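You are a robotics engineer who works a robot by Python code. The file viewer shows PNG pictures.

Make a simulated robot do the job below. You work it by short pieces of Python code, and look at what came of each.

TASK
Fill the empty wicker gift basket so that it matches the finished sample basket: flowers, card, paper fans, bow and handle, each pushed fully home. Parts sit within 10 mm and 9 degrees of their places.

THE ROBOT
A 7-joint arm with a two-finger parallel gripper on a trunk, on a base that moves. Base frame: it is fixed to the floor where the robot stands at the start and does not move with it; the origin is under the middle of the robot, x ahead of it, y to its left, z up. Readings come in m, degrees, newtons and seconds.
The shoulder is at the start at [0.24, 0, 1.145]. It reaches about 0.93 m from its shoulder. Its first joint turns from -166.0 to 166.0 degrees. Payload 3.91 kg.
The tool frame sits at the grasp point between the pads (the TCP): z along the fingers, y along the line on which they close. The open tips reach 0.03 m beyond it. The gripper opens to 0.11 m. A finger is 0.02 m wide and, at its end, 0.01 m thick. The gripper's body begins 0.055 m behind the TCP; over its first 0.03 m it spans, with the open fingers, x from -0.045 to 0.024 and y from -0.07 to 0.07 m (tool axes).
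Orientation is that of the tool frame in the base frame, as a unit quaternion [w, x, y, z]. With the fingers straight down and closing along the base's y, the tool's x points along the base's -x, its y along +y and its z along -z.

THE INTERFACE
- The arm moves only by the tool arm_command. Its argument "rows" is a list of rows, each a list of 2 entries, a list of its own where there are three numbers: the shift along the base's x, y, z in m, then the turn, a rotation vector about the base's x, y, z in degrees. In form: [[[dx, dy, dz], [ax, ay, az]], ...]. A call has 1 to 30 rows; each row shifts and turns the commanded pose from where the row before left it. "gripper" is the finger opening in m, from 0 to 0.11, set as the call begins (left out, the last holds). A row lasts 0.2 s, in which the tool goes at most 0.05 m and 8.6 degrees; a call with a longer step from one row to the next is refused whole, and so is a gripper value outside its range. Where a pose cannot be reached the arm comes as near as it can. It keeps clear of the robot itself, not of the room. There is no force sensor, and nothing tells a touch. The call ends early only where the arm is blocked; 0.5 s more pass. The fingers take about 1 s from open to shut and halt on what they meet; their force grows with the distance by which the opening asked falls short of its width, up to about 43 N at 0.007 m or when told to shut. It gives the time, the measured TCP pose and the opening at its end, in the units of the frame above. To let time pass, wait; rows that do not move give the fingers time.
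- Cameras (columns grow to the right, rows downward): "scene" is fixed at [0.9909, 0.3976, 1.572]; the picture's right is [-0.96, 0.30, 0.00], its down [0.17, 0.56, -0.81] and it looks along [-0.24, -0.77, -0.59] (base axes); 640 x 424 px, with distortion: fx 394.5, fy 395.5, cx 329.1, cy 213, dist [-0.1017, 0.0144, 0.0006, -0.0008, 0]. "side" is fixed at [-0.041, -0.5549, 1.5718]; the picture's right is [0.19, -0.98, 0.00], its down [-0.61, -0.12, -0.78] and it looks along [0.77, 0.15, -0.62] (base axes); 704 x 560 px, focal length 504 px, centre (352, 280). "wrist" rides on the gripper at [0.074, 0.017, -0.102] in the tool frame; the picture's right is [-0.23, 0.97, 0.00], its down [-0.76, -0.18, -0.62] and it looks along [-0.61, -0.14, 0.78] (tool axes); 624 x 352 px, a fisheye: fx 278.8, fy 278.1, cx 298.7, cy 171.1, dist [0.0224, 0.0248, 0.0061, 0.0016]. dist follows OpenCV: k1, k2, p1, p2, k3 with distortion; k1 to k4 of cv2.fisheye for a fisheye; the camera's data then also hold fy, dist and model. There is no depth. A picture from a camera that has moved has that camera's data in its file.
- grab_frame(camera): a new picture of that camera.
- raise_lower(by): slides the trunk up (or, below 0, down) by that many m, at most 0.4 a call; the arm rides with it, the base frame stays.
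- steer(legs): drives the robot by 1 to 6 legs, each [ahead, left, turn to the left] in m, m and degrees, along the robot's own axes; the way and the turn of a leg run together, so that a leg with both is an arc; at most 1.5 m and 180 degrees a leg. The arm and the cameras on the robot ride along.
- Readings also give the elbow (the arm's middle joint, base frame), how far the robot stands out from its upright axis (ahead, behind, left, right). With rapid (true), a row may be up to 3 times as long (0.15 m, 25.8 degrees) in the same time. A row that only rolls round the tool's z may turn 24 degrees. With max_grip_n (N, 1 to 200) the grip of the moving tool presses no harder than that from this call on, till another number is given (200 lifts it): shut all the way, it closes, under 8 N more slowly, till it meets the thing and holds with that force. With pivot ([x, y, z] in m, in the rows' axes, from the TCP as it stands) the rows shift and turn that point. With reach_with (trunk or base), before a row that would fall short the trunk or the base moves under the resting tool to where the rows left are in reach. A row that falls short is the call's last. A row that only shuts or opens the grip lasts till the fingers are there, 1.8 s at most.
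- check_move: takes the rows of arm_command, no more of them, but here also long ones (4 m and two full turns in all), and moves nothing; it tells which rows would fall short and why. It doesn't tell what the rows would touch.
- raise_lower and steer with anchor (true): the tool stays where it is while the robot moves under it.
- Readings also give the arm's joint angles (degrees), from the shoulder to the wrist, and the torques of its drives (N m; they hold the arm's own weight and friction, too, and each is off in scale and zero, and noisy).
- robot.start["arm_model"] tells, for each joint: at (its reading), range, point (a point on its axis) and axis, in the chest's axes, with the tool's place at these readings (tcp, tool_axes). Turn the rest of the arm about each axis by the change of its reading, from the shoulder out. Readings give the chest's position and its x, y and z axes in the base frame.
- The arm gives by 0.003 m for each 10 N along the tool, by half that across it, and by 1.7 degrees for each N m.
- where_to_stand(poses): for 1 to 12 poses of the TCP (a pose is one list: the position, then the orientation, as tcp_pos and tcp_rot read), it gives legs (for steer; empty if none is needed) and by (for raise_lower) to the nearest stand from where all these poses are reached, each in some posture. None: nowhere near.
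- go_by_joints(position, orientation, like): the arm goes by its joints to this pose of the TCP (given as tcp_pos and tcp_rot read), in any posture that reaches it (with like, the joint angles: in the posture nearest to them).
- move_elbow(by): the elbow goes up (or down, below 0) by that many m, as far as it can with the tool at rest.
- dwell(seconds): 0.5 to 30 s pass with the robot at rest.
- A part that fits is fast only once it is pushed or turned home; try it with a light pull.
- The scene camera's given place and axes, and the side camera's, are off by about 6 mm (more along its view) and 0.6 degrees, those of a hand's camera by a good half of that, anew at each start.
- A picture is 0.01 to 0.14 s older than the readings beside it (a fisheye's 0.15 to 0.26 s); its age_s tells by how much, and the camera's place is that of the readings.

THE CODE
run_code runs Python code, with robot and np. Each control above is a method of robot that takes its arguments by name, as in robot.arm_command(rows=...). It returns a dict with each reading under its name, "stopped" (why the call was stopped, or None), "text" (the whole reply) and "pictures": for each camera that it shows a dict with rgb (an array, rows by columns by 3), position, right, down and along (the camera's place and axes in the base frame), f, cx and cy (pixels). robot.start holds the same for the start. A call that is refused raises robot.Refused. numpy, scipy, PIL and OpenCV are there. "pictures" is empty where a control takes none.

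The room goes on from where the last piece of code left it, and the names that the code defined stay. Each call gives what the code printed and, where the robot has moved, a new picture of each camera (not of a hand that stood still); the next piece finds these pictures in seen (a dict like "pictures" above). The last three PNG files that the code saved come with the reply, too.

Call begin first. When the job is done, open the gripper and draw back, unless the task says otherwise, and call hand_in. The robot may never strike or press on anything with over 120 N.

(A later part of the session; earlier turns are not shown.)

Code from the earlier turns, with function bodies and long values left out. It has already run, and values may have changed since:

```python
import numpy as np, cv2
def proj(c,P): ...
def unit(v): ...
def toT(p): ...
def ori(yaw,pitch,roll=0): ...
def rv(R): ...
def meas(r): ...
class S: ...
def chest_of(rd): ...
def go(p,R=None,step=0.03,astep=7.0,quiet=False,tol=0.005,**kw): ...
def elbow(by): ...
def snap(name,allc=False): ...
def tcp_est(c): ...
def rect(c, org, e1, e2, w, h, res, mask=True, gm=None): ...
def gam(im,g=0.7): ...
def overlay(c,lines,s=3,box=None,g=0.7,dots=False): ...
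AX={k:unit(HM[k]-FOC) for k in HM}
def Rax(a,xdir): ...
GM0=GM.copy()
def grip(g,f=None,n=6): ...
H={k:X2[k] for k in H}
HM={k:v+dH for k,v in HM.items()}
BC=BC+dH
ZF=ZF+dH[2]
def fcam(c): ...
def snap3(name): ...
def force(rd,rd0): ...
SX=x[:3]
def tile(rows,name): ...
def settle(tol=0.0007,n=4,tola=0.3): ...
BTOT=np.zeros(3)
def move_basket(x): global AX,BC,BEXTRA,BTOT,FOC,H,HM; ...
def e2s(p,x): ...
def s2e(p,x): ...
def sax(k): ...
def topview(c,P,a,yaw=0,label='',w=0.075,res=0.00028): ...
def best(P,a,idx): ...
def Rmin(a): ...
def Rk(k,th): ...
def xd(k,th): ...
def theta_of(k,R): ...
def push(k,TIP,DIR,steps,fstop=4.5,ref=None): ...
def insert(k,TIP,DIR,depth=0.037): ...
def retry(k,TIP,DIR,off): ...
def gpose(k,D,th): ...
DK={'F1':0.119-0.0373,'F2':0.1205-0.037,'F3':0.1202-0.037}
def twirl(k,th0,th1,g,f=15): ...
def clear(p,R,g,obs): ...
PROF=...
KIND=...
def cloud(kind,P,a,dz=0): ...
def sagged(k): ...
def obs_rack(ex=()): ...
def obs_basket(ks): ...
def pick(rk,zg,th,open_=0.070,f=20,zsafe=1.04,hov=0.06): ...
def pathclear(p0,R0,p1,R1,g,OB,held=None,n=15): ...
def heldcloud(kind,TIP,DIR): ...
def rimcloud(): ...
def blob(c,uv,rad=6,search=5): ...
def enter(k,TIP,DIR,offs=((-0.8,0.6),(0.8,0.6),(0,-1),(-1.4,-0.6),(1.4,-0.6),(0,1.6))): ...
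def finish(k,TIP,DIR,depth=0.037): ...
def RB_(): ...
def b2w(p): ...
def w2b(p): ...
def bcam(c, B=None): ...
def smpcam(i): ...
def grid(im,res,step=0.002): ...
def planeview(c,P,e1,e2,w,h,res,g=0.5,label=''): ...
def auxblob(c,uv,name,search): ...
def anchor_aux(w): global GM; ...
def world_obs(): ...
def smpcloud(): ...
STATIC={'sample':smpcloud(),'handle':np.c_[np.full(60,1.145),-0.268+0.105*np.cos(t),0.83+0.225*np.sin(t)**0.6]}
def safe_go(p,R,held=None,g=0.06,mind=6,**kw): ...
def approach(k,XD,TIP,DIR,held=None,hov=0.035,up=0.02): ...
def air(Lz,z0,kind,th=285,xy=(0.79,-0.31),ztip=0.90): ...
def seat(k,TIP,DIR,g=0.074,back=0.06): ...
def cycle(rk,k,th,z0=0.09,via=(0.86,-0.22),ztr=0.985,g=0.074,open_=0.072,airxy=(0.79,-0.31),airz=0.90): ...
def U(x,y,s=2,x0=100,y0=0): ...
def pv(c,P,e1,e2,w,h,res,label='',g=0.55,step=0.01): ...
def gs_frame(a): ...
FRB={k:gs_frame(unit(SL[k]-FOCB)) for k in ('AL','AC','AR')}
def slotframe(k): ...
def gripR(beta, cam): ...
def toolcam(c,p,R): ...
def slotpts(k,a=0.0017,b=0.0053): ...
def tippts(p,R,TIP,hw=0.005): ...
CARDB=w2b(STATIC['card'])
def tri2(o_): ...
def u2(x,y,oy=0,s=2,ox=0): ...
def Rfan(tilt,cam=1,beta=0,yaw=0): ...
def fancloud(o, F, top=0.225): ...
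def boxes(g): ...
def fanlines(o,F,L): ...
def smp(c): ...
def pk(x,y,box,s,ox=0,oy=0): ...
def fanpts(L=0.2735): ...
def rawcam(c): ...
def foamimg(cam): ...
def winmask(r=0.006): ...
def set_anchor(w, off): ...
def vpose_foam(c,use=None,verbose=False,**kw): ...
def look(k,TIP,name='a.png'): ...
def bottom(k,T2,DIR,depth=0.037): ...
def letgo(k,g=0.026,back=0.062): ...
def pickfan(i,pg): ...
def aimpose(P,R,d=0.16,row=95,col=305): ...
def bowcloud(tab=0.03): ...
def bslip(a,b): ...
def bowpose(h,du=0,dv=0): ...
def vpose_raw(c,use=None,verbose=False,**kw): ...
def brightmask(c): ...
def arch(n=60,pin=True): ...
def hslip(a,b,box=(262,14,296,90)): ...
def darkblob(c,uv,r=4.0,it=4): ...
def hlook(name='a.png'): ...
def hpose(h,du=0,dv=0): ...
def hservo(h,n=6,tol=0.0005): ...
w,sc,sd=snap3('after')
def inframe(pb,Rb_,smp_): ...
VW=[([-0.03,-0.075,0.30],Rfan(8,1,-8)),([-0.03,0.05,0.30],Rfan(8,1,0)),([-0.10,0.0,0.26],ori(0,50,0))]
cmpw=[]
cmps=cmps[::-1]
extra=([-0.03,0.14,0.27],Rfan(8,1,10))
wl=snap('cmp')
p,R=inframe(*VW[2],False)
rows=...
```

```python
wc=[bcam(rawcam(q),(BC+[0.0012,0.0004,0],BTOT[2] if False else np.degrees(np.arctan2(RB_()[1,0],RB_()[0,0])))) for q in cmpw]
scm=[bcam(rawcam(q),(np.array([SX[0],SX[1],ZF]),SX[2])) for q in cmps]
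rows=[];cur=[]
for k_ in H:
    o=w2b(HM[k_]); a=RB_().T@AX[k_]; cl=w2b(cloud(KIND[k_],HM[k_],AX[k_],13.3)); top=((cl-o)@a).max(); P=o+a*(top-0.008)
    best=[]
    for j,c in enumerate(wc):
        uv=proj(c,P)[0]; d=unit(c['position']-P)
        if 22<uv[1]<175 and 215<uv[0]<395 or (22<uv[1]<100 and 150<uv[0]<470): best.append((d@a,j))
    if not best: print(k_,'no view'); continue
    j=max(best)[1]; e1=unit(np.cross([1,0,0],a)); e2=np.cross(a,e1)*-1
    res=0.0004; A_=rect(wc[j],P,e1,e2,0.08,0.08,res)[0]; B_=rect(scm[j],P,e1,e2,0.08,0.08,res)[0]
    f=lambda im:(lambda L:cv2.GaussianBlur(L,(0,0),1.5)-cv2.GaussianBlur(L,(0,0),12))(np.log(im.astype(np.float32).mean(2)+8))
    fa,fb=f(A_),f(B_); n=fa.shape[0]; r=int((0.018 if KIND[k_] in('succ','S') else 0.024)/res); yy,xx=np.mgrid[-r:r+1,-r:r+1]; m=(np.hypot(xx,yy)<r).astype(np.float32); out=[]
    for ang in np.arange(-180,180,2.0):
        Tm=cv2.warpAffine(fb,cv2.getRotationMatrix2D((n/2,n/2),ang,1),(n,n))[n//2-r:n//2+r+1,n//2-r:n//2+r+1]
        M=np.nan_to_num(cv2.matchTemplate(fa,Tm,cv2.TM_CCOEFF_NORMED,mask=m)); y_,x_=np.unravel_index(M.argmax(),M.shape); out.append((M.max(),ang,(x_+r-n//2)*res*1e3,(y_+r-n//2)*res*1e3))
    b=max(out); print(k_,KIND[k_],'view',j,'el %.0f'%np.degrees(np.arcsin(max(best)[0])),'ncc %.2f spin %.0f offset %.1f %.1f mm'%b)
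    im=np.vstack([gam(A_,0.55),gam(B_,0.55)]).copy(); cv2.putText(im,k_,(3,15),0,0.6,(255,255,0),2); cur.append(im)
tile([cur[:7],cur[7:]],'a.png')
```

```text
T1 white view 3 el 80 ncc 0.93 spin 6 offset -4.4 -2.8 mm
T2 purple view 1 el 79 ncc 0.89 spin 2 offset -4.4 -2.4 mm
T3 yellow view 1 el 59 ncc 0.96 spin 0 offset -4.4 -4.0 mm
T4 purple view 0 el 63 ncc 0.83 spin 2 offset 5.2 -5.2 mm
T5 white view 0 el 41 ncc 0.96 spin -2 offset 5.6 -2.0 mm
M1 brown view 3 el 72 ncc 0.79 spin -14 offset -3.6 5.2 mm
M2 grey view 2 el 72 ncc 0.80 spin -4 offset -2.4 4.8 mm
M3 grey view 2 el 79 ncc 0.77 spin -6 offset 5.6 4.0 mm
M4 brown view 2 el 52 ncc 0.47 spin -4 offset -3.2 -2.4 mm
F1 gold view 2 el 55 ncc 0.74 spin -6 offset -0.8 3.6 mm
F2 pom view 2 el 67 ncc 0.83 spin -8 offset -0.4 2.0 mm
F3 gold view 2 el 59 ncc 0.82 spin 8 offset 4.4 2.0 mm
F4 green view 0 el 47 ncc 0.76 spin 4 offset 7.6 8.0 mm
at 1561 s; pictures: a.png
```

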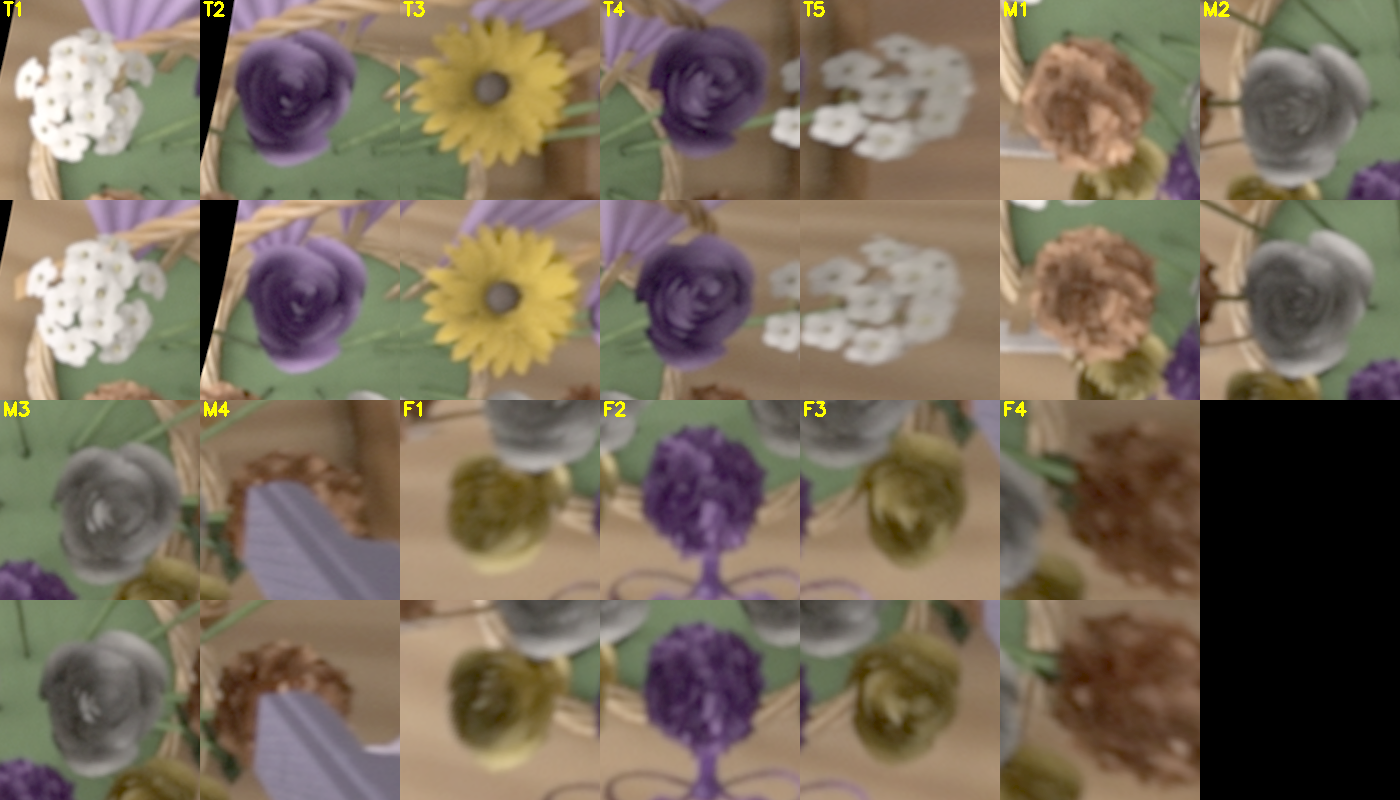

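```python
VW2=[([-0.19,0.0,0.17],ori(0,22,0)),([-0.17,-0.10,0.17],ori(25,25,0))]
for smp_,lst in ((False,cmpw),(True,cmps)):
    if smp_: safe_go([0.72,0.02,1.12],None,None,0.11,mind=20)
    for pb_,Rb_ in VW2:
        p,R=inframe(pb_,Rb_,smp_)
        try:
            print(np.round(p,3),clear(p,R,0.11,world_obs()))
            o_=safe_go(p,R,None,0.11,mind=20); lst.append(snap('cmp')); print(o_['joint angles'],np.round(toT(o_['elbow']),2))
        except RuntimeError as e: print(e); lst.append(None)
rows=[[overlay(rawcam(q),[],s=2.2,box=(100,0,520,230),g=0.65) for q in pr if q is not None] for pr in list(zip(cmpw,cmps))[4:]]
tile([r for r in rows if r],'a.png')
```

```text
[ 0.711 -0.09   1.041] (np.float64(88.8), 'M2', 4)
CHECK: would fall short: row 5, 6, 7 (row 5: joint 4 at its end (1 is at the shoulder); short by 0.024 m and 5.0 degrees; the last pose is in reach with the trunk moved by -0.2 m; with reach_with the robot looks for a place from which the rows are in reach)
not reachable
[ 0.733 -0.19   1.041] (np.float64(72.6), 'M4', 7)
[-30.9, 110.3, 102.4, 135.1, 133.9, 109.9, -128.3] [0.6  0.06 1.26]
[0.871 0.153 1.041] (np.float64(18.1), 'T1', 8)
path (np.float64(13.7), 'T1', 7, np.float64(0.86))
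too close
[0.911 0.059 1.041] (np.float64(0.0), 'T2', 0)
path (np.float64(0.0), 'T2', 7, np.float64(0.64))
too close
at 1566 s; pictures: scene, wrist, side, a.png
```

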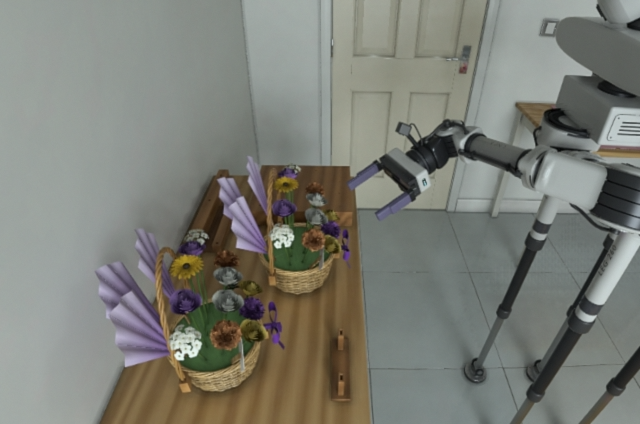

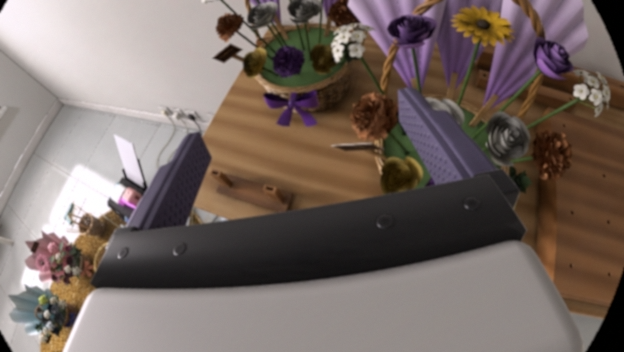

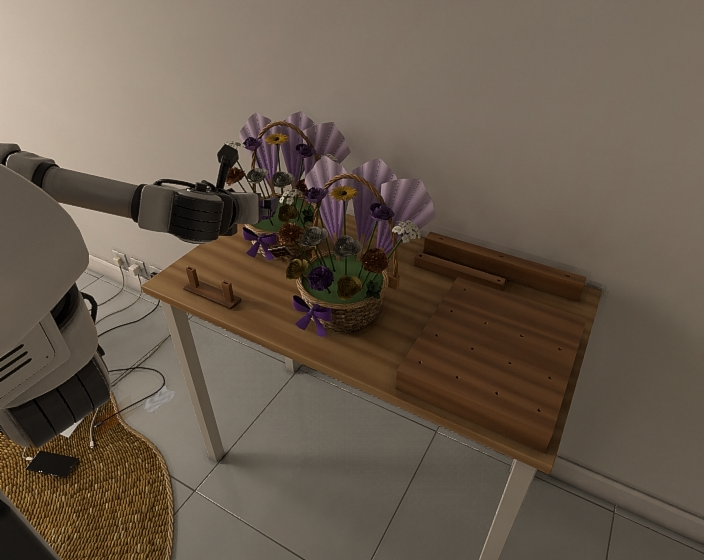

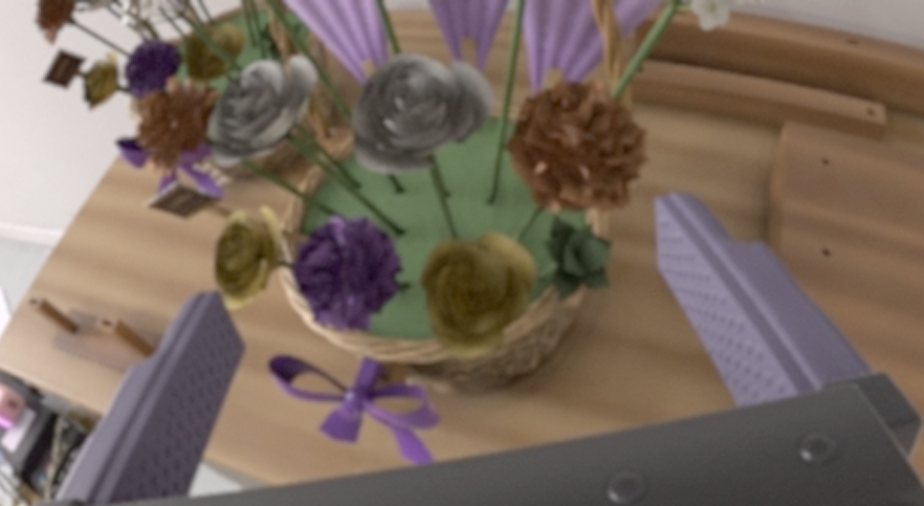

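```python
wnow=snap('cmp')
BY=np.degrees(np.arctan2(RB_()[1,0],RB_()[0,0]))
def wcam(q): return bcam(rawcam(q),(BC+[0.0012,0.0004,0],BY))
WC=[wcam(q) for q in cmpw+[wnow] if q is not None]
SC=scm+[smpcam(i) for i in (11,12,13,14,15,19,20,21,488,489,490,491)]
def visible(c,P,r=0.022):
    uv=proj(c,P+np.array([[0,0,0],[r,0,0],[-r,0,0],[0,r,0],[0,-r,0]]))
    if (uv[:,0]<3).any() or (uv[:,0]>620).any() or (uv[:,1]<2).any() or (uv[:,1]>340).any(): return False
    return (GM0[uv[:,1].astype(int),uv[:,0].astype(int)]==0).all()
def spin(k_,cw,cs,P,a,rng=30):
    e1=unit(np.cross([1,0,0],a)); e2=np.cross(a,e1)*-1; res=0.0004
    A_=rect(cw,P,e1,e2,0.08,0.08,res)[0]; B_=rect(cs,P,e1,e2,0.08,0.08,res)[0]
    f=lambda im:(lambda L:cv2.GaussianBlur(L,(0,0),2.0)-cv2.GaussianBlur(L,(0,0),9))(np.log(im.astype(np.float32).mean(2)+8))
    fa,fb=f(A_),f(B_); n=fa.shape[0]; r=int({'green':0.016,'gold':0.021}.get(KIND[k_],0.023)/res); yy,xx=np.mgrid[-r:r+1,-r:r+1]; m=(np.hypot(xx,yy)<r).astype(np.float32); out=[]
    for ang in np.arange(-rng,rng+1,1.0):
        Tm=cv2.warpAffine(fb,cv2.getRotationMatrix2D((n/2,n/2),ang,1),(n,n))[n//2-r:n//2+r+1,n//2-r:n//2+r+1]
        M=np.nan_to_num(cv2.matchTemplate(fa,Tm,cv2.TM_CCOEFF_NORMED,mask=m)); y_,x_=np.unravel_index(M.argmax(),M.shape); out.append((round(float(M.max()),2),M.max(),ang,round((x_+r-n//2)*res*1e3,1),round((y_+r-n//2)*res*1e3,1)))
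    b=max(out,key=lambda t:t[1]); return (b[0],float(b[2]),float(b[3]),float(b[4])),A_,B_
def headpt(k_):
    o=w2b(HM[k_]); a=RB_().T@AX[k_]; cl=w2b(cloud(KIND[k_],HM[k_],AX[k_],13.3)); return o+a*(((cl-o)@a).max()-0.008),a
def spins(k_,WC,npair=5):
    P,a=headpt(k_); prs=[]
    for i,cw in enumerate(WC):
        for j,cs in enumerate(SC):
            d1,d2=unit(cw['position']-P),unit(cs['position']-P); sep=np.degrees(np.arccos(min(1,d1@d2))); el=np.degrees(np.arcsin(min(d1@a,d2@a)))
            if sep<20 and el>48 and visible(cw,P) and visible(cs,P): prs.append((sep+0.3*(90-el),i,j,int(sep),int(el)))
    res=[]
    for _,i,j,sep,el in sorted(prs)[:npair]:
        b,A_,B_=spin(k_,WC[i],SC[j],P,a); res.append((b,A_,B_)); print('  ',k_,'views',i,j,'sep',sep,'el',el,'ncc,spin,dx,dy',b)
    return res
cur=[]
for k_ in ('M1','M2','M3','M4','F1','F2','F3','F4','T1'):
    r_=spins(k_,WC,4)
    if r_: b,A_,B_=max(r_,key=lambda t:t[0][0]); im=np.vstack([gam(A_,0.55),gam(B_,0.55)]).copy(); cv2.putText(im,k_,(3,15),0,0.6,(255,255,0),2); cur.append(im)
tile([cur],'a.png')
```

```text
M1 views 3 3 sep 0 el 72 ncc,spin,dx,dy (0.78, -14.0, -3.6, 5.2)
   M1 views 5 12 sep 9 el 49 ncc,spin,dx,dy (0.35, 1.0, -15.2, 3.6)
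   M2 views 2 2 sep 0 el 71 ncc,spin,dx,dy (0.77, -4.0, -2.4, 4.8)
   M2 views 1 1 sep 0 el 69 ncc,spin,dx,dy (0.83, -5.0, -2.8, 3.6)
   M2 views 3 3 sep 0 el 52 ncc,spin,dx,dy (0.85, -6.0, -3.6, 4.0)
   M3 views 2 2 sep 0 el 78 ncc,spin,dx,dy (0.75, -7.0, 5.6, 4.0)
   M3 views 0 0 sep 0 el 70 ncc,spin,dx,dy (0.85, -3.0, 5.2, 4.8)
   M3 views 1 1 sep 0 el 49 ncc,spin,dx,dy (0.84, -4.0, 6.0, 3.6)
   M3 views 4 4 sep 6 el 48 ncc,spin,dx,dy (0.58, 5.0, 5.2, 5.6)
   M4 views 0 0 sep 0 el 51 ncc,spin,dx,dy (0.78, 6.0, 4.8, 4.4)
   M4 views 4 4 sep 4 el 49 ncc,spin,dx,dy (0.41, 6.0, 5.6, 4.8)
   M4 views 4 8 sep 14 el 53 ncc,spin,dx,dy (0.41, 5.0, 7.2, 4.0)
   F1 views 2 2 sep 0 el 54 ncc,spin,dx,dy (0.61, -7.0, -0.4, 3.6)
   F1 views 1 1 sep 0 el 53 ncc,spin,dx,dy (0.75, -6.0, -0.8, 2.8)
   F1 views 3 3 sep 0 el 51 ncc,spin,dx,dy (0.79, -7.0, -0.8, 3.2)
   F1 views 2 15 sep 16 el 54 ncc,spin,dx,dy (0.52, -4.0, -0.8, 0.4)
   F2 views 2 2 sep 0 el 66 ncc,spin,dx,dy (0.83, -9.0, -0.4, 2.4)
   F2 views 0 0 sep 0 el 52 ncc,spin,dx,dy (0.73, -7.0, -0.8, 2.8)
   F2 views 1 1 sep 0 el 48 ncc,spin,dx,dy (0.69, -1.0, -0.4, 1.6)
   F2 views 4 4 sep 10 el 58 ncc,spin,dx,dy (0.62, -6.0, -0.4, 2.8)
   F3 views 2 2 sep 0 el 58 ncc,spin,dx,dy (0.8, 7.0, 4.4, 2.4)
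   F3 views 0 0 sep 0 el 48 ncc,spin,dx,dy (0.69, 5.0, 4.0, 3.2)
   F3 views 4 4 sep 9 el 74 ncc,spin,dx,dy (0.47, 12.0, 3.6, 3.6)
   F3 views 4 8 sep 12 el 71 ncc,spin,dx,dy (0.52, 17.0, 3.6, 2.8)
   F4 views 4 4 sep 7 el 60 ncc,spin,dx,dy (0.76, -4.0, 2.4, 1.2)
   F4 views 4 8 sep 12 el 65 ncc,spin,dx,dy (0.75, -8.0, 2.4, 2.0)
   F4 views 4 5 sep 12 el 54 ncc,spin,dx,dy (0.73, -2.0, 2.4, 0.4)
   T1 views 3 3 sep 0 el 79 ncc,spin,dx,dy (0.94, 7.0, -4.4, -2.8)
at 1566 s; pictures: scene, wrist, side, a.png
```

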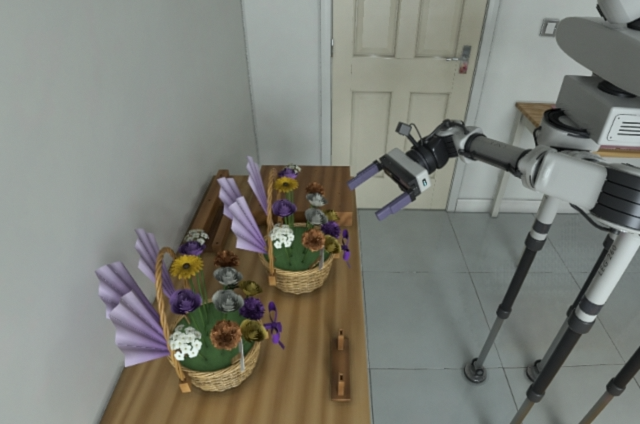

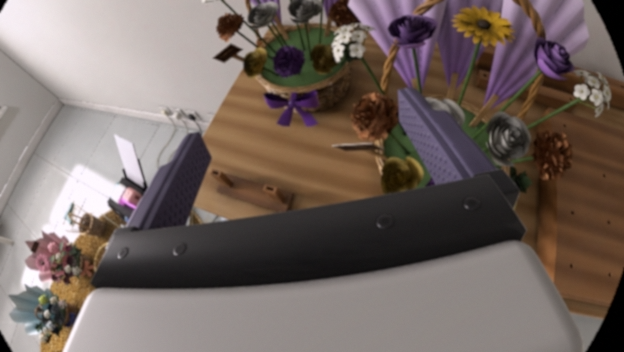

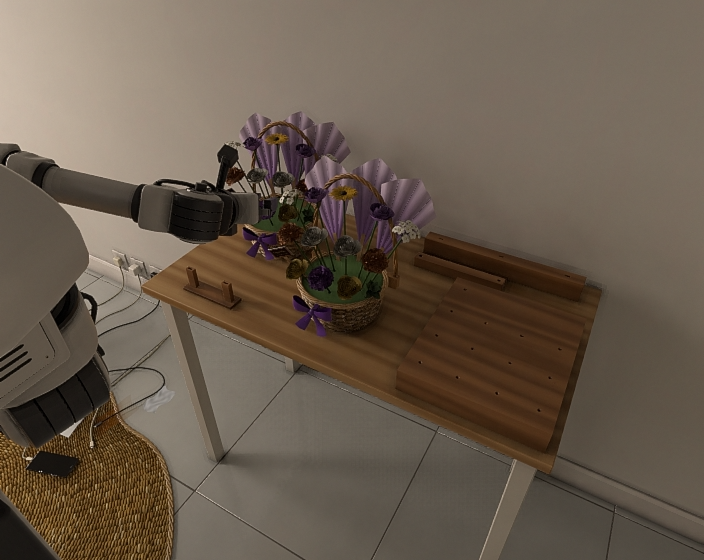

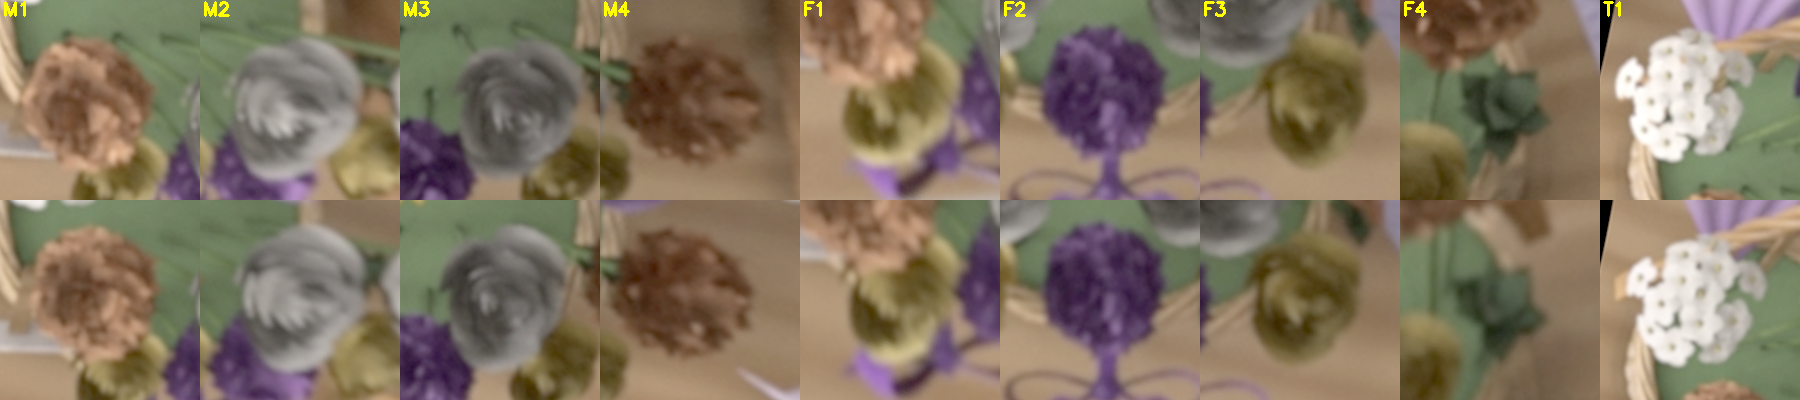

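```python
print(DK); print({k_:PROF[k_] for k_ in('brown','pom','gold')})
STATIC['card']=np.vstack([b2w(CARDB)+RB_()@FRB['CD'][:,0]*d for d in (0,-0.002)])
OB=world_obs()
for k_,dth in (('M1',14),('F2',7.5),('F3',-8)):
    a=sagged(k_); cl=cloud(KIND[k_],HM[k_],a,13.3); hs=(cl-HM[k_])@a; rad=np.linalg.norm(cl-HM[k_]-hs[:,None]*a,axis=1); hw=hs[rad.argmax()]
    print(k_,'top %.1f widest at %.1f r %.1f'%(hs.max()*1e3,hw*1e3,rad.max()*1e3),np.round(a,3))
    O2={n:P for n,P in OB.items() if n!=k_}; out=[]
    for th in range(-180,180,10):
        cs_=[]
        for t in (th-8,th+8):
            R=Rax(a,Rmin(a)@[np.cos(np.radians(t)),np.sin(np.radians(t)),0]); p=HM[k_]+a*(hw+0.022)-R[:,1]*0.0019
            cs_.append(clear(p,R,2*rad.max()+0.011,O2))
        out.append((th,)+min(cs_,key=lambda c:c[0]))
    print([(t,float(c),n) for t,c,n,b in out])
```

```text
{'F1': 0.0817, 'F2': 0.08349999999999999, 'F3': 0.0832}
{'brown': [(98, 20), (108, 27), (119, 25), (129, 17), (134, 6)], 'pom': [(42, 20), (52, 28), (64, 26), (74, 18), (80, 6)], 'gold': [(41, 5), (48, 20), (56, 28), (66, 27), (73, 12)]}
M1 top 147.3 widest at 123.3 r 26.6 [-0.222  0.362  0.905]
[(-180, 0.0, 'M2'), (-170, 0.0, 'M2'), (-160, 0.0, 'M2'), (-150, 0.0, 'M2'), (-140, 3.5, 'M2'), (-130, 3.6, 'card'), (-120, 3.5, 'card'), (-110, 0.0, 'T1'), (-100, 0.0, 'T1'), (-90, 0.0, 'T1'), (-80, 0.0, 'T1'), (-70, 0.0, 'T1'), (-60, 0.0, 'T1'), (-50, 0.0, 'T1'), (-40, 0.0, 'T1'), (-30, 0.0, 'M2'), (-20, 0.0, 'M2'), (-10, 0.0, 'M2'), (0, 0.0, 'M2'), (10, 0.0, 'M2'), (20, 0.0, 'M2'), (30, 0.0, 'M2'), (40, 3.5, 'M2'), (50, 3.6, 'card'), (60, 3.5, 'card'), (70, 0.0, 'T1'), (80, 0.0, 'T1'), (90, 0.0, 'T1'), (100, 0.0, 'T1'), (110, 0.0, 'T1'), (120, 0.0, 'T1'), (130, 0.0, 'T1'), (140, 0.0, 'T1'), (150, 0.0, 'M2'), (160, 0.0, 'M2'),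 (170, 0.0, 'M2')]
F2 top 93.3 widest at 67.3 r 27.7 [-0.469 -0.006  0.883]
[(-180, 0.0, 'F1'), (-170, 0.0, 'F1'), (-160, 0.0, 'F1'), (-150, 0.0, 'F1'), (-140, 0.0, 'F1'), (-130, 0.0, 'M3'), (-120, 0.0, 'M3'), (-110, 0.0, 'M3'), (-100, 0.0, 'M3'), (-90, 0.0, 'M3'), (-80, 0.0, 'M2'), (-70, 0.0, 'M2'), (-60, 0.0, 'M2'), (-50, 0.0, 'M2'), (-40, 0.0, 'M2'), (-30, 0.0, 'M2'), (-20, 0.0, 'F1'), (-10, 0.0, 'F1'), (0, 0.0, 'F1'), (10, 0.0, 'F1'), (20, 0.0, 'F1'), (30, 0.0, 'F1'), (40, 0.0, 'F1'), (50, 0.0, 'M3'), (60, 0.0, 'M3'), (70, 0.0, 'M3'), (80, 0.0, 'M3'), (90, 0.0, 'M3'), (100, 0.0, 'M2'), (110, 0.0, 'M2'), (120, 0.0, 'M2'), (130, 0.0, 'M2'), (140, 0.0, 'M2'), (150, 0.0, 'M2'), (160, 0.0, 'F1'), (170, 0.0, 'F1')]
F3 top 86.3 widest at 69.3 r 28.0 [-0.447 -0.266  0.854]
[(-180, 0.0, 'F2'), (-170, 0.0, 'F2'), (-160, 0.0, 'F2'), (-150, 0.0, 'F2'), (-140, 0.0, 'F2'), (-130, 0.0, 'F2'), (-120, 0.0, 'M4'), (-110, 0.0, 'M4'), (-100, 0.0, 'M4'), (-90, 0.0, 'M4'), (-80, 0.0, 'M4'), (-70, 0.0, 'M3'), (-60, 0.0, 'M3'), (-50, 0.0, 'M3'), (-40, 0.0, 'M3'), (-30, 0.0, 'M3'), (-20, 0.0, 'F2'), (-10, 0.0, 'F2'), (0, 0.0, 'F2'), (10, 0.0, 'F2'), (20, 0.0, 'F2'), (30, 0.0, 'F2'), (40, 0.0, 'F2'), (50, 0.0, 'F2'), (60, 0.0, 'M4'), (70, 0.0, 'M4'), (80, 0.0, 'M4'), (90, 0.0, 'M4'), (100, 0.0, 'M4'), (110, 0.0, 'M3'), (120, 0.0, 'M3'), (130, 0.0, 'M3'), (140, 0.0, 'M3'), (150, 0.0, 'M3'), (160, 0.0, 'F2'), (170, 0.0, 'F2')]
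at 1566 s; pictures: none, as the robot has not moved
```

```python
k='M1'; a=unit(sagged(k)*0.135+np.array([-0.0008,0.0003,0])); base=HM[k]+[0.0012,0.0004,0]
def mpose(t,D=0.1453,off=np.zeros(3)):
    R=Rax(a,Rmin(a)@[np.cos(np.radians(t)),np.sin(np.radians(t)),0]); return base+a*D-R[:,1]*0.0019+off,R
p,R=mpose(43,0.215)
safe_go([0.76,0.05,1.13],R,None,0.066,mind=15,gripper=0.066); elbow(0.1)
safe_go(p,R,None,0.066,mind=12); wm0=snap('m1')
p,R=mpose(43,0.18); safe_go(p,R,None,0.066,mind=4,step=0.01); settle(); wm1=snap('m1'); print(S.last['joint angles'])
Ph=base+a*0.1233
tile([[pv(rawcam(q),Ph,R[:,1],-R[:,0],0.12,0.12,0.0002,'',step=0.005) for q in (wm0,wm1)]],'a.png')
```

```text
elbow [0.3777 0.2466 1.2808] [-80.8, 110.9, 81.0, 102.5, 53.5, 73.0, -65.7] [2.2 2.5 0.5]
 settled [ 0.5  0.6 -0.2] [0.06 0.01 0.16] 1
[-67.6, 103.9, 92.6, 93.2, 61.5, 65.6, -64.8]
at 1576 s; pictures: scene, wrist, side, a.png
```

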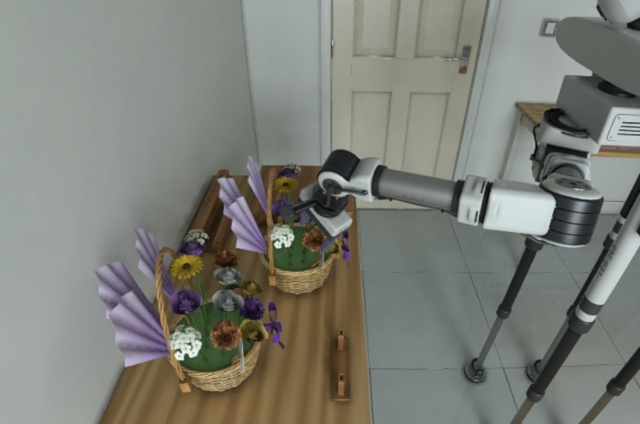

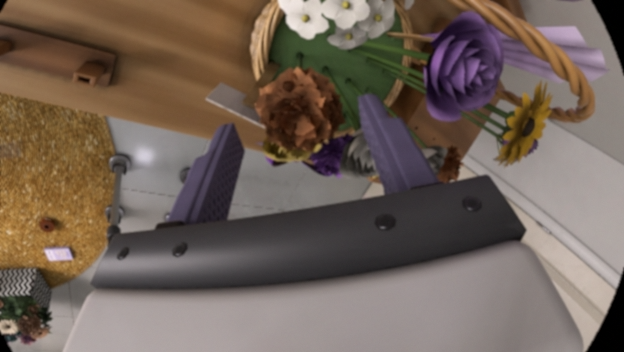

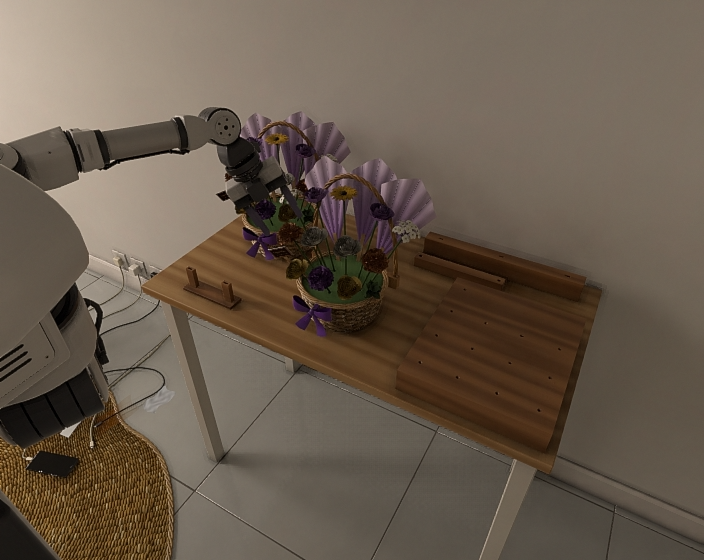

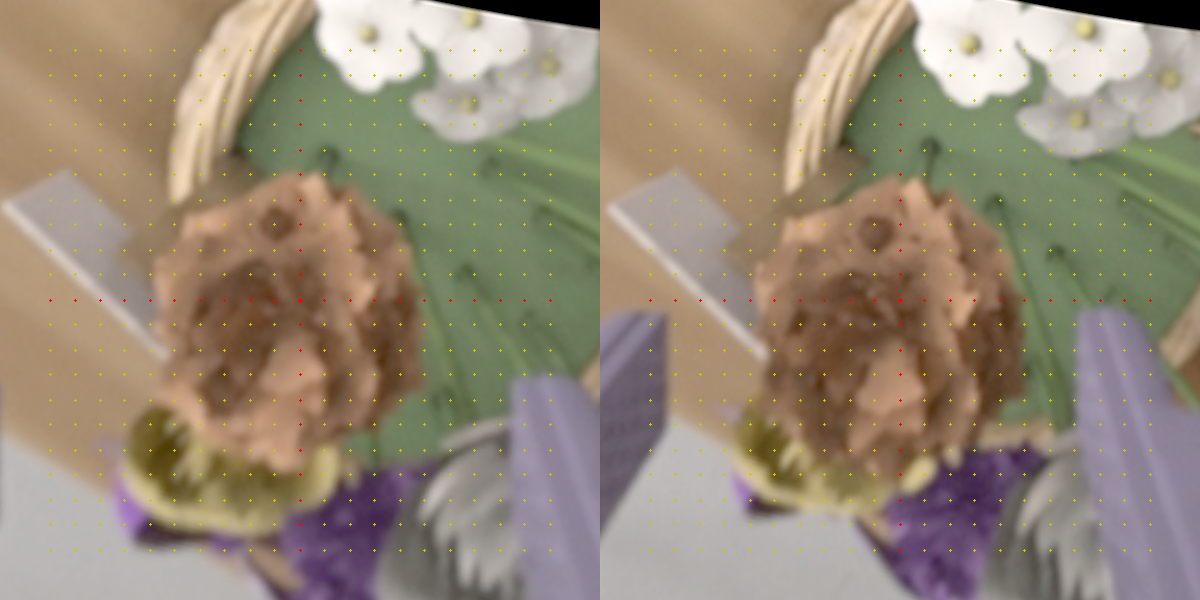

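```python
off=R@[-0.002,-0.002,0]; O2={n:P for n,P in world_obs().items() if n!='M1'}
print([clear(*mpose(t,0.147,off),0.064,O2) for t in (43,50,57)])
grip(0.064,n=3); go(*mpose(43,0.165,off),step=0.008,quiet=True); go(*mpose(43,0.147,off),step=0.006,quiet=True); settle(0.0009,3,0.5)
c0=snap('tw'); grip(0.0,7,n=10); c1=snap('tw'); print(np.round(force(c1['rd'],c0['rd']),1))
if 0.042<c1['rd']['finger_gap']<0.058:
    go(*mpose(57,0.147,off),astep=2.5,quiet=True); c2=snap('tw'); print(np.round(force(c2['rd'],c0['rd']),1),np.round(rv(tcp_est(c2)[1]@tcp_est(c1)[1].T)@a,1))
else: c2=c1
grip(0.063,n=6); c3=snap('tw')
go(S.p+a*0.04,step=0.008,quiet=True); go(*mpose(43,0.215),step=0.015,quiet=True); wm2=snap('m1')
p,R=mpose(43,0.18)
tile([[overlay(rawcam(q),[],s=2.5,box=(190,40,410,220)) for q in (c0,c1,c2)],[pv(rawcam(q),Ph,R[:,1],-R[:,0],0.12,0.12,0.0002,'',step=0.005) for q in (wm0,wm2)]],'a.png')
P,a_=headpt('M1'); print(spin('M1',wcam(wm2),wcam(wm0),P,a_)[0])
```

```text
[(np.float64(5.5), 'card', 4), (np.float64(5.5), 'card', 4), (np.float64(5.3), 'card', 4)]
gap 0.0643 tcp [ 0.5 -0.2 -0.2]
 settled [0.2 0.3 0.1] [0.07 0.01 0.18] 2
gap 0.0547 tcp [1.1 0.5 0.4]
[-1.   1.1  0. ]
[-0.5  1.  -0.3] 13.6
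gap 0.0629 tcp [1.6 0.1 0.2]
(0.83, 13.0, -0.4, -0.4)
at 1596 s; pictures: scene, wrist, side, a.png
```

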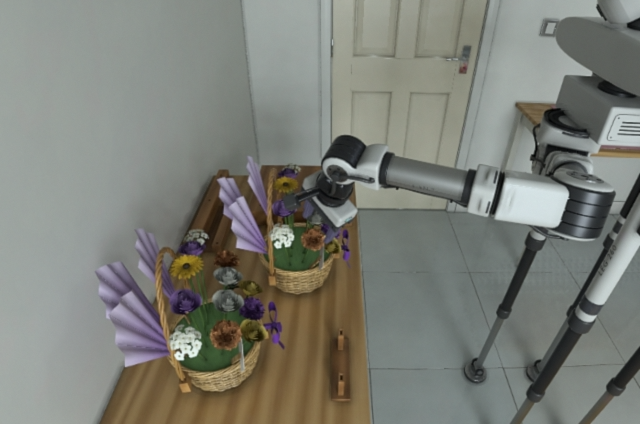

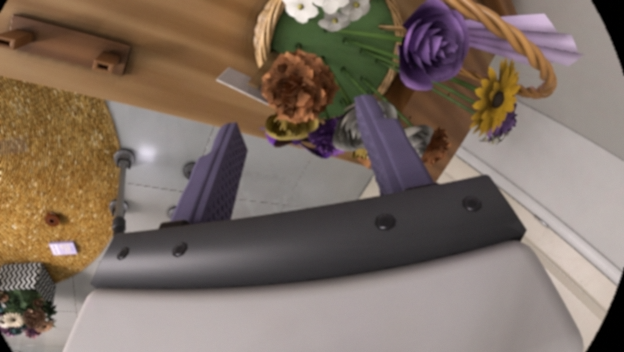

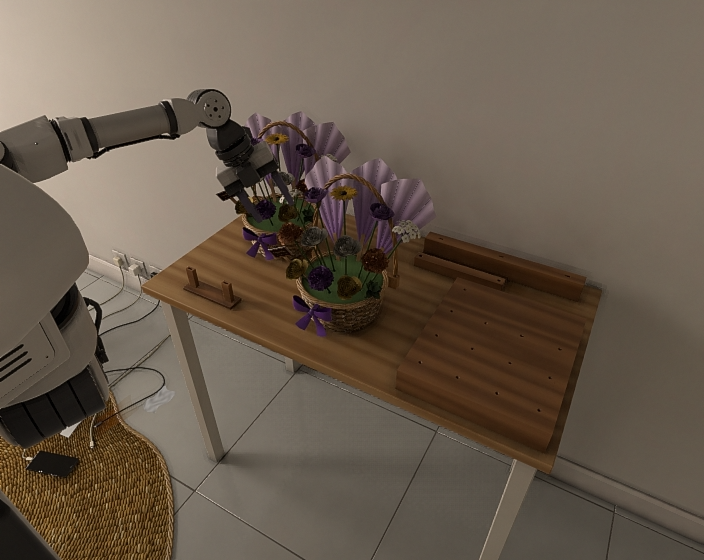

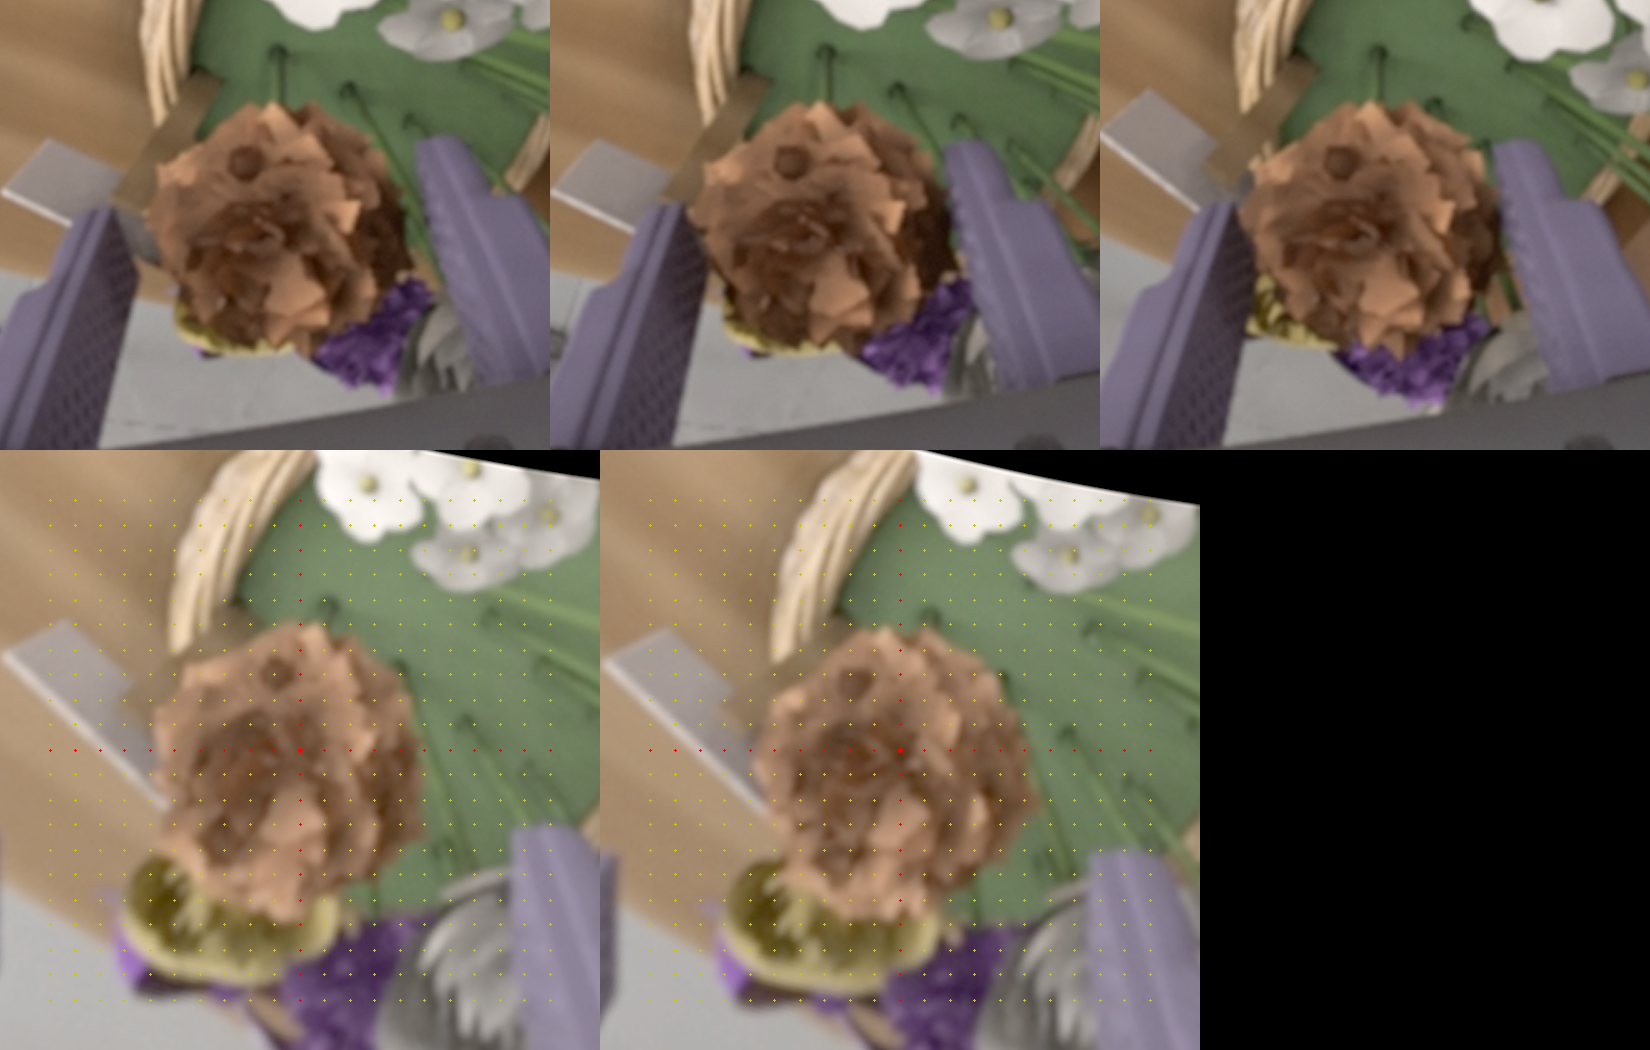

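```python
safe_go(S.p+[-0.01,0.015,0.06],None,None,0.063,mind=10)
p,R=inframe(*extra,False); safe_go(p+[0,0,0.02],R,None,0.11,mind=20,gripper=0.11); safe_go(p,R,None,0.11,mind=20); wl2=snap('cmp')
for k_ in ('M1','T1','T2','M2'):
    P,a_=headpt(k_); print(k_,spin(k_,wcam(wl2),scm[3],P,a_)[0])
safe_go([0.72,0.05,1.2],ori(0,55,-30),None,0.11,mind=25)
safe_go([0.66,0.0,1.13],ori(0,35,0),None,0.11,mind=25)
grip(0.11,200,n=2); robot.dwell(seconds=3)
w,sc,sd=snap3('final')
first=[q for q in S.shots if q.get('cam')=='scene'][0]; first2=[q for q in S.shots if q.get('cam')=='side'][0]
tile([[overlay(rawcam(wl2),[],s=2.2,box=(100,0,520,230),g=0.65),overlay(rawcam(cmps[3]),[],s=2.2,box=(100,0,520,230),g=0.65)],
[overlay(fcam(first),[],s=3,box=(85,100,385,420)),overlay(sc,[],s=3,box=(85,100,385,420))]],'a.png')
tile([[overlay(sd,[],s=4,box=(170,100,460,345),g=0.6)],[overlay(rawcam(w),[],s=2.5,box=(60,0,520,220),g=0.65)]],'b.png')
```

```text
M1 (0.88, -1.0, -2.4, 4.8)
T1 (0.95, 7.0, -4.0, -2.8)
T2 (0.89, 2.0, -4.0, -2.0)
M2 (0.83, -7.0, -2.4, 4.4)
CHECK: would fall short: row 6, 7 (row 6: joint 4 at its end (1 is at the shoulder); short by 0.014 m and 5.0 degrees; the last pose is in reach with the trunk moved by -0.1 m; with reach_with the robot looks for a place from which the rows are in reach)
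Traceback (most recent call last):
  File "code167", line 7, in <module>
    safe_go([0.66,0.0,1.13],ori(0,35,0),None,0.11,mind=25)
    ~~~~~~~^^^^^^^^^^^^^^^^^^^^^^^^^^^^^^^^^^^^^^^^^^^^^^^
  File "code68", line 60, in safe_go
    return go(p,R,quiet=True,tol=0.007,**kw)
  File "code10", line 7, in go
    print('CHECK:',ck['text']); raise RuntimeError('not reachable')
                                ^^^^^^^^^^^^^^^^^^^^^^^^^^^^^^^^^^^
RuntimeError: not reachable
at 1603 s; pictures: scene, wrist, side
```

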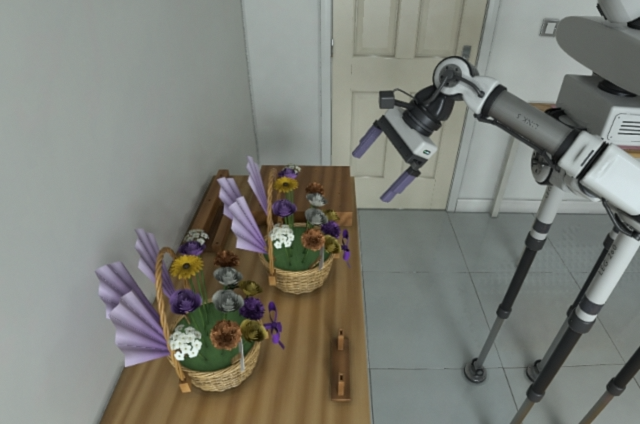

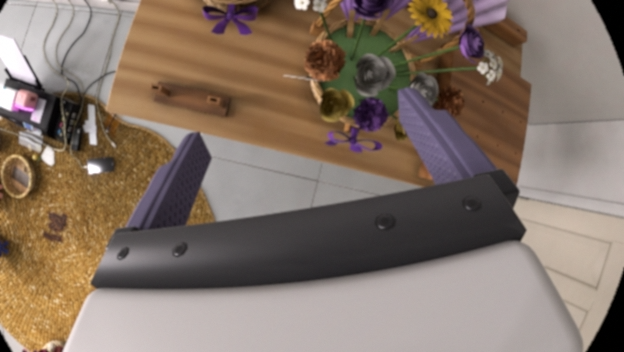

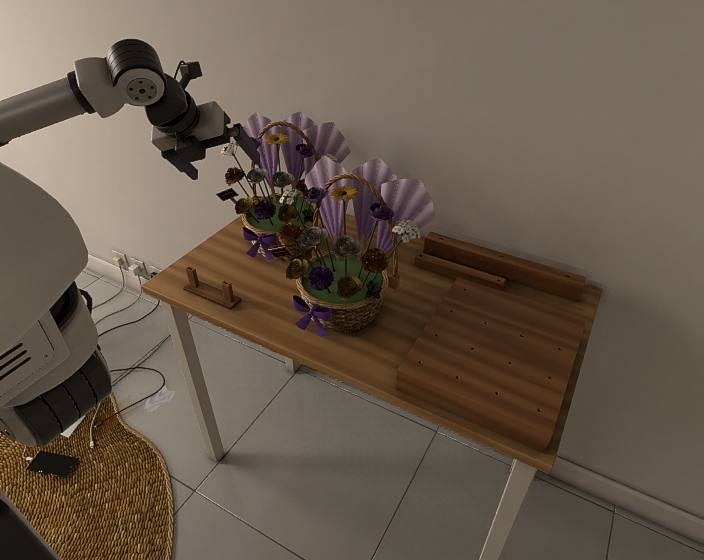

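```python
r = robot.steer(legs=[[-0.15,0,0]])
print(r["text"][:600])
r = robot.dwell(seconds=3)
print(r["text"][:600])
from PIL import Image
for c in ["scene","side","wrist"]:
    f = robot.grab_frame(camera=c)
    im = f["pictures"][c]["rgb"]
    Image.fromarray(np.asarray(im).astype(np.uint8)).resize((im.shape[1]*2, im.shape[0]*2), Image.LANCZOS).save(f"final_{c}.png")
```

```text
time_s: 1604.7
tcp_pos: [0.5608, -0.135, 1.1995]
tcp_rot: [0.123, 0.949, 0.095, 0.274]
finger_gap: 0.1097
joint angles: [-88.1, 105.9, 60.8, 122.6, 83.5, 78.5, -72.4]
joint torques: [-0.63, 13.68, -6.45, -3.99, 0.35, -0.37, -0.01]
elbow: [0.2573, 0.1905, 1.263]
trunk travel left (down, up): [-0.661, 0.021]
robot x, y, heading: [-0.1231, -0.0407, -19.1]
stands out: [0.724, 0.34, 0.415, 0.34]
chest position: [0.012, -0.0849, 1.1473]
chest axes: [[0.9452, -0.3265, 0.0007], [0.3265, 0.9452, 0.0], [-0.0006, 0.0002, 1.0]]
time_s: 1607.7
tcp_pos: [0.5609, -0.135, 1.1991]
tcp_rot: [0.123, 0.949, 0.095, 0.274]
finger_gap: 0.1097
joint angles: [-88.1, 105.9, 60.8, 122.6, 83.5, 78.5, -72.4]
joint torques: [-0.49, 13.3, -6.3, -3.87, 0.35, -0.41, 0.04]
elbow: [0.2573, 0.1905, 1.263]
trunk travel left (down, up): [-0.661, 0.021]
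robot x, y, heading: [-0.1236, -0.0405, -19.1]
stands out: [0.724, 0.34, 0.415, 0.34]
chest position: [0.012, -0.0849, 1.1472]
chest axes: [[0.9452, -0.3265, 0.0], [0.3265, 0.9452, 0.0], [0.0, 0.0, 1.0]]
at 1608 s; pictures: scene, wrist, side, final_scene.png, final_side.png, final_wrist.png
```

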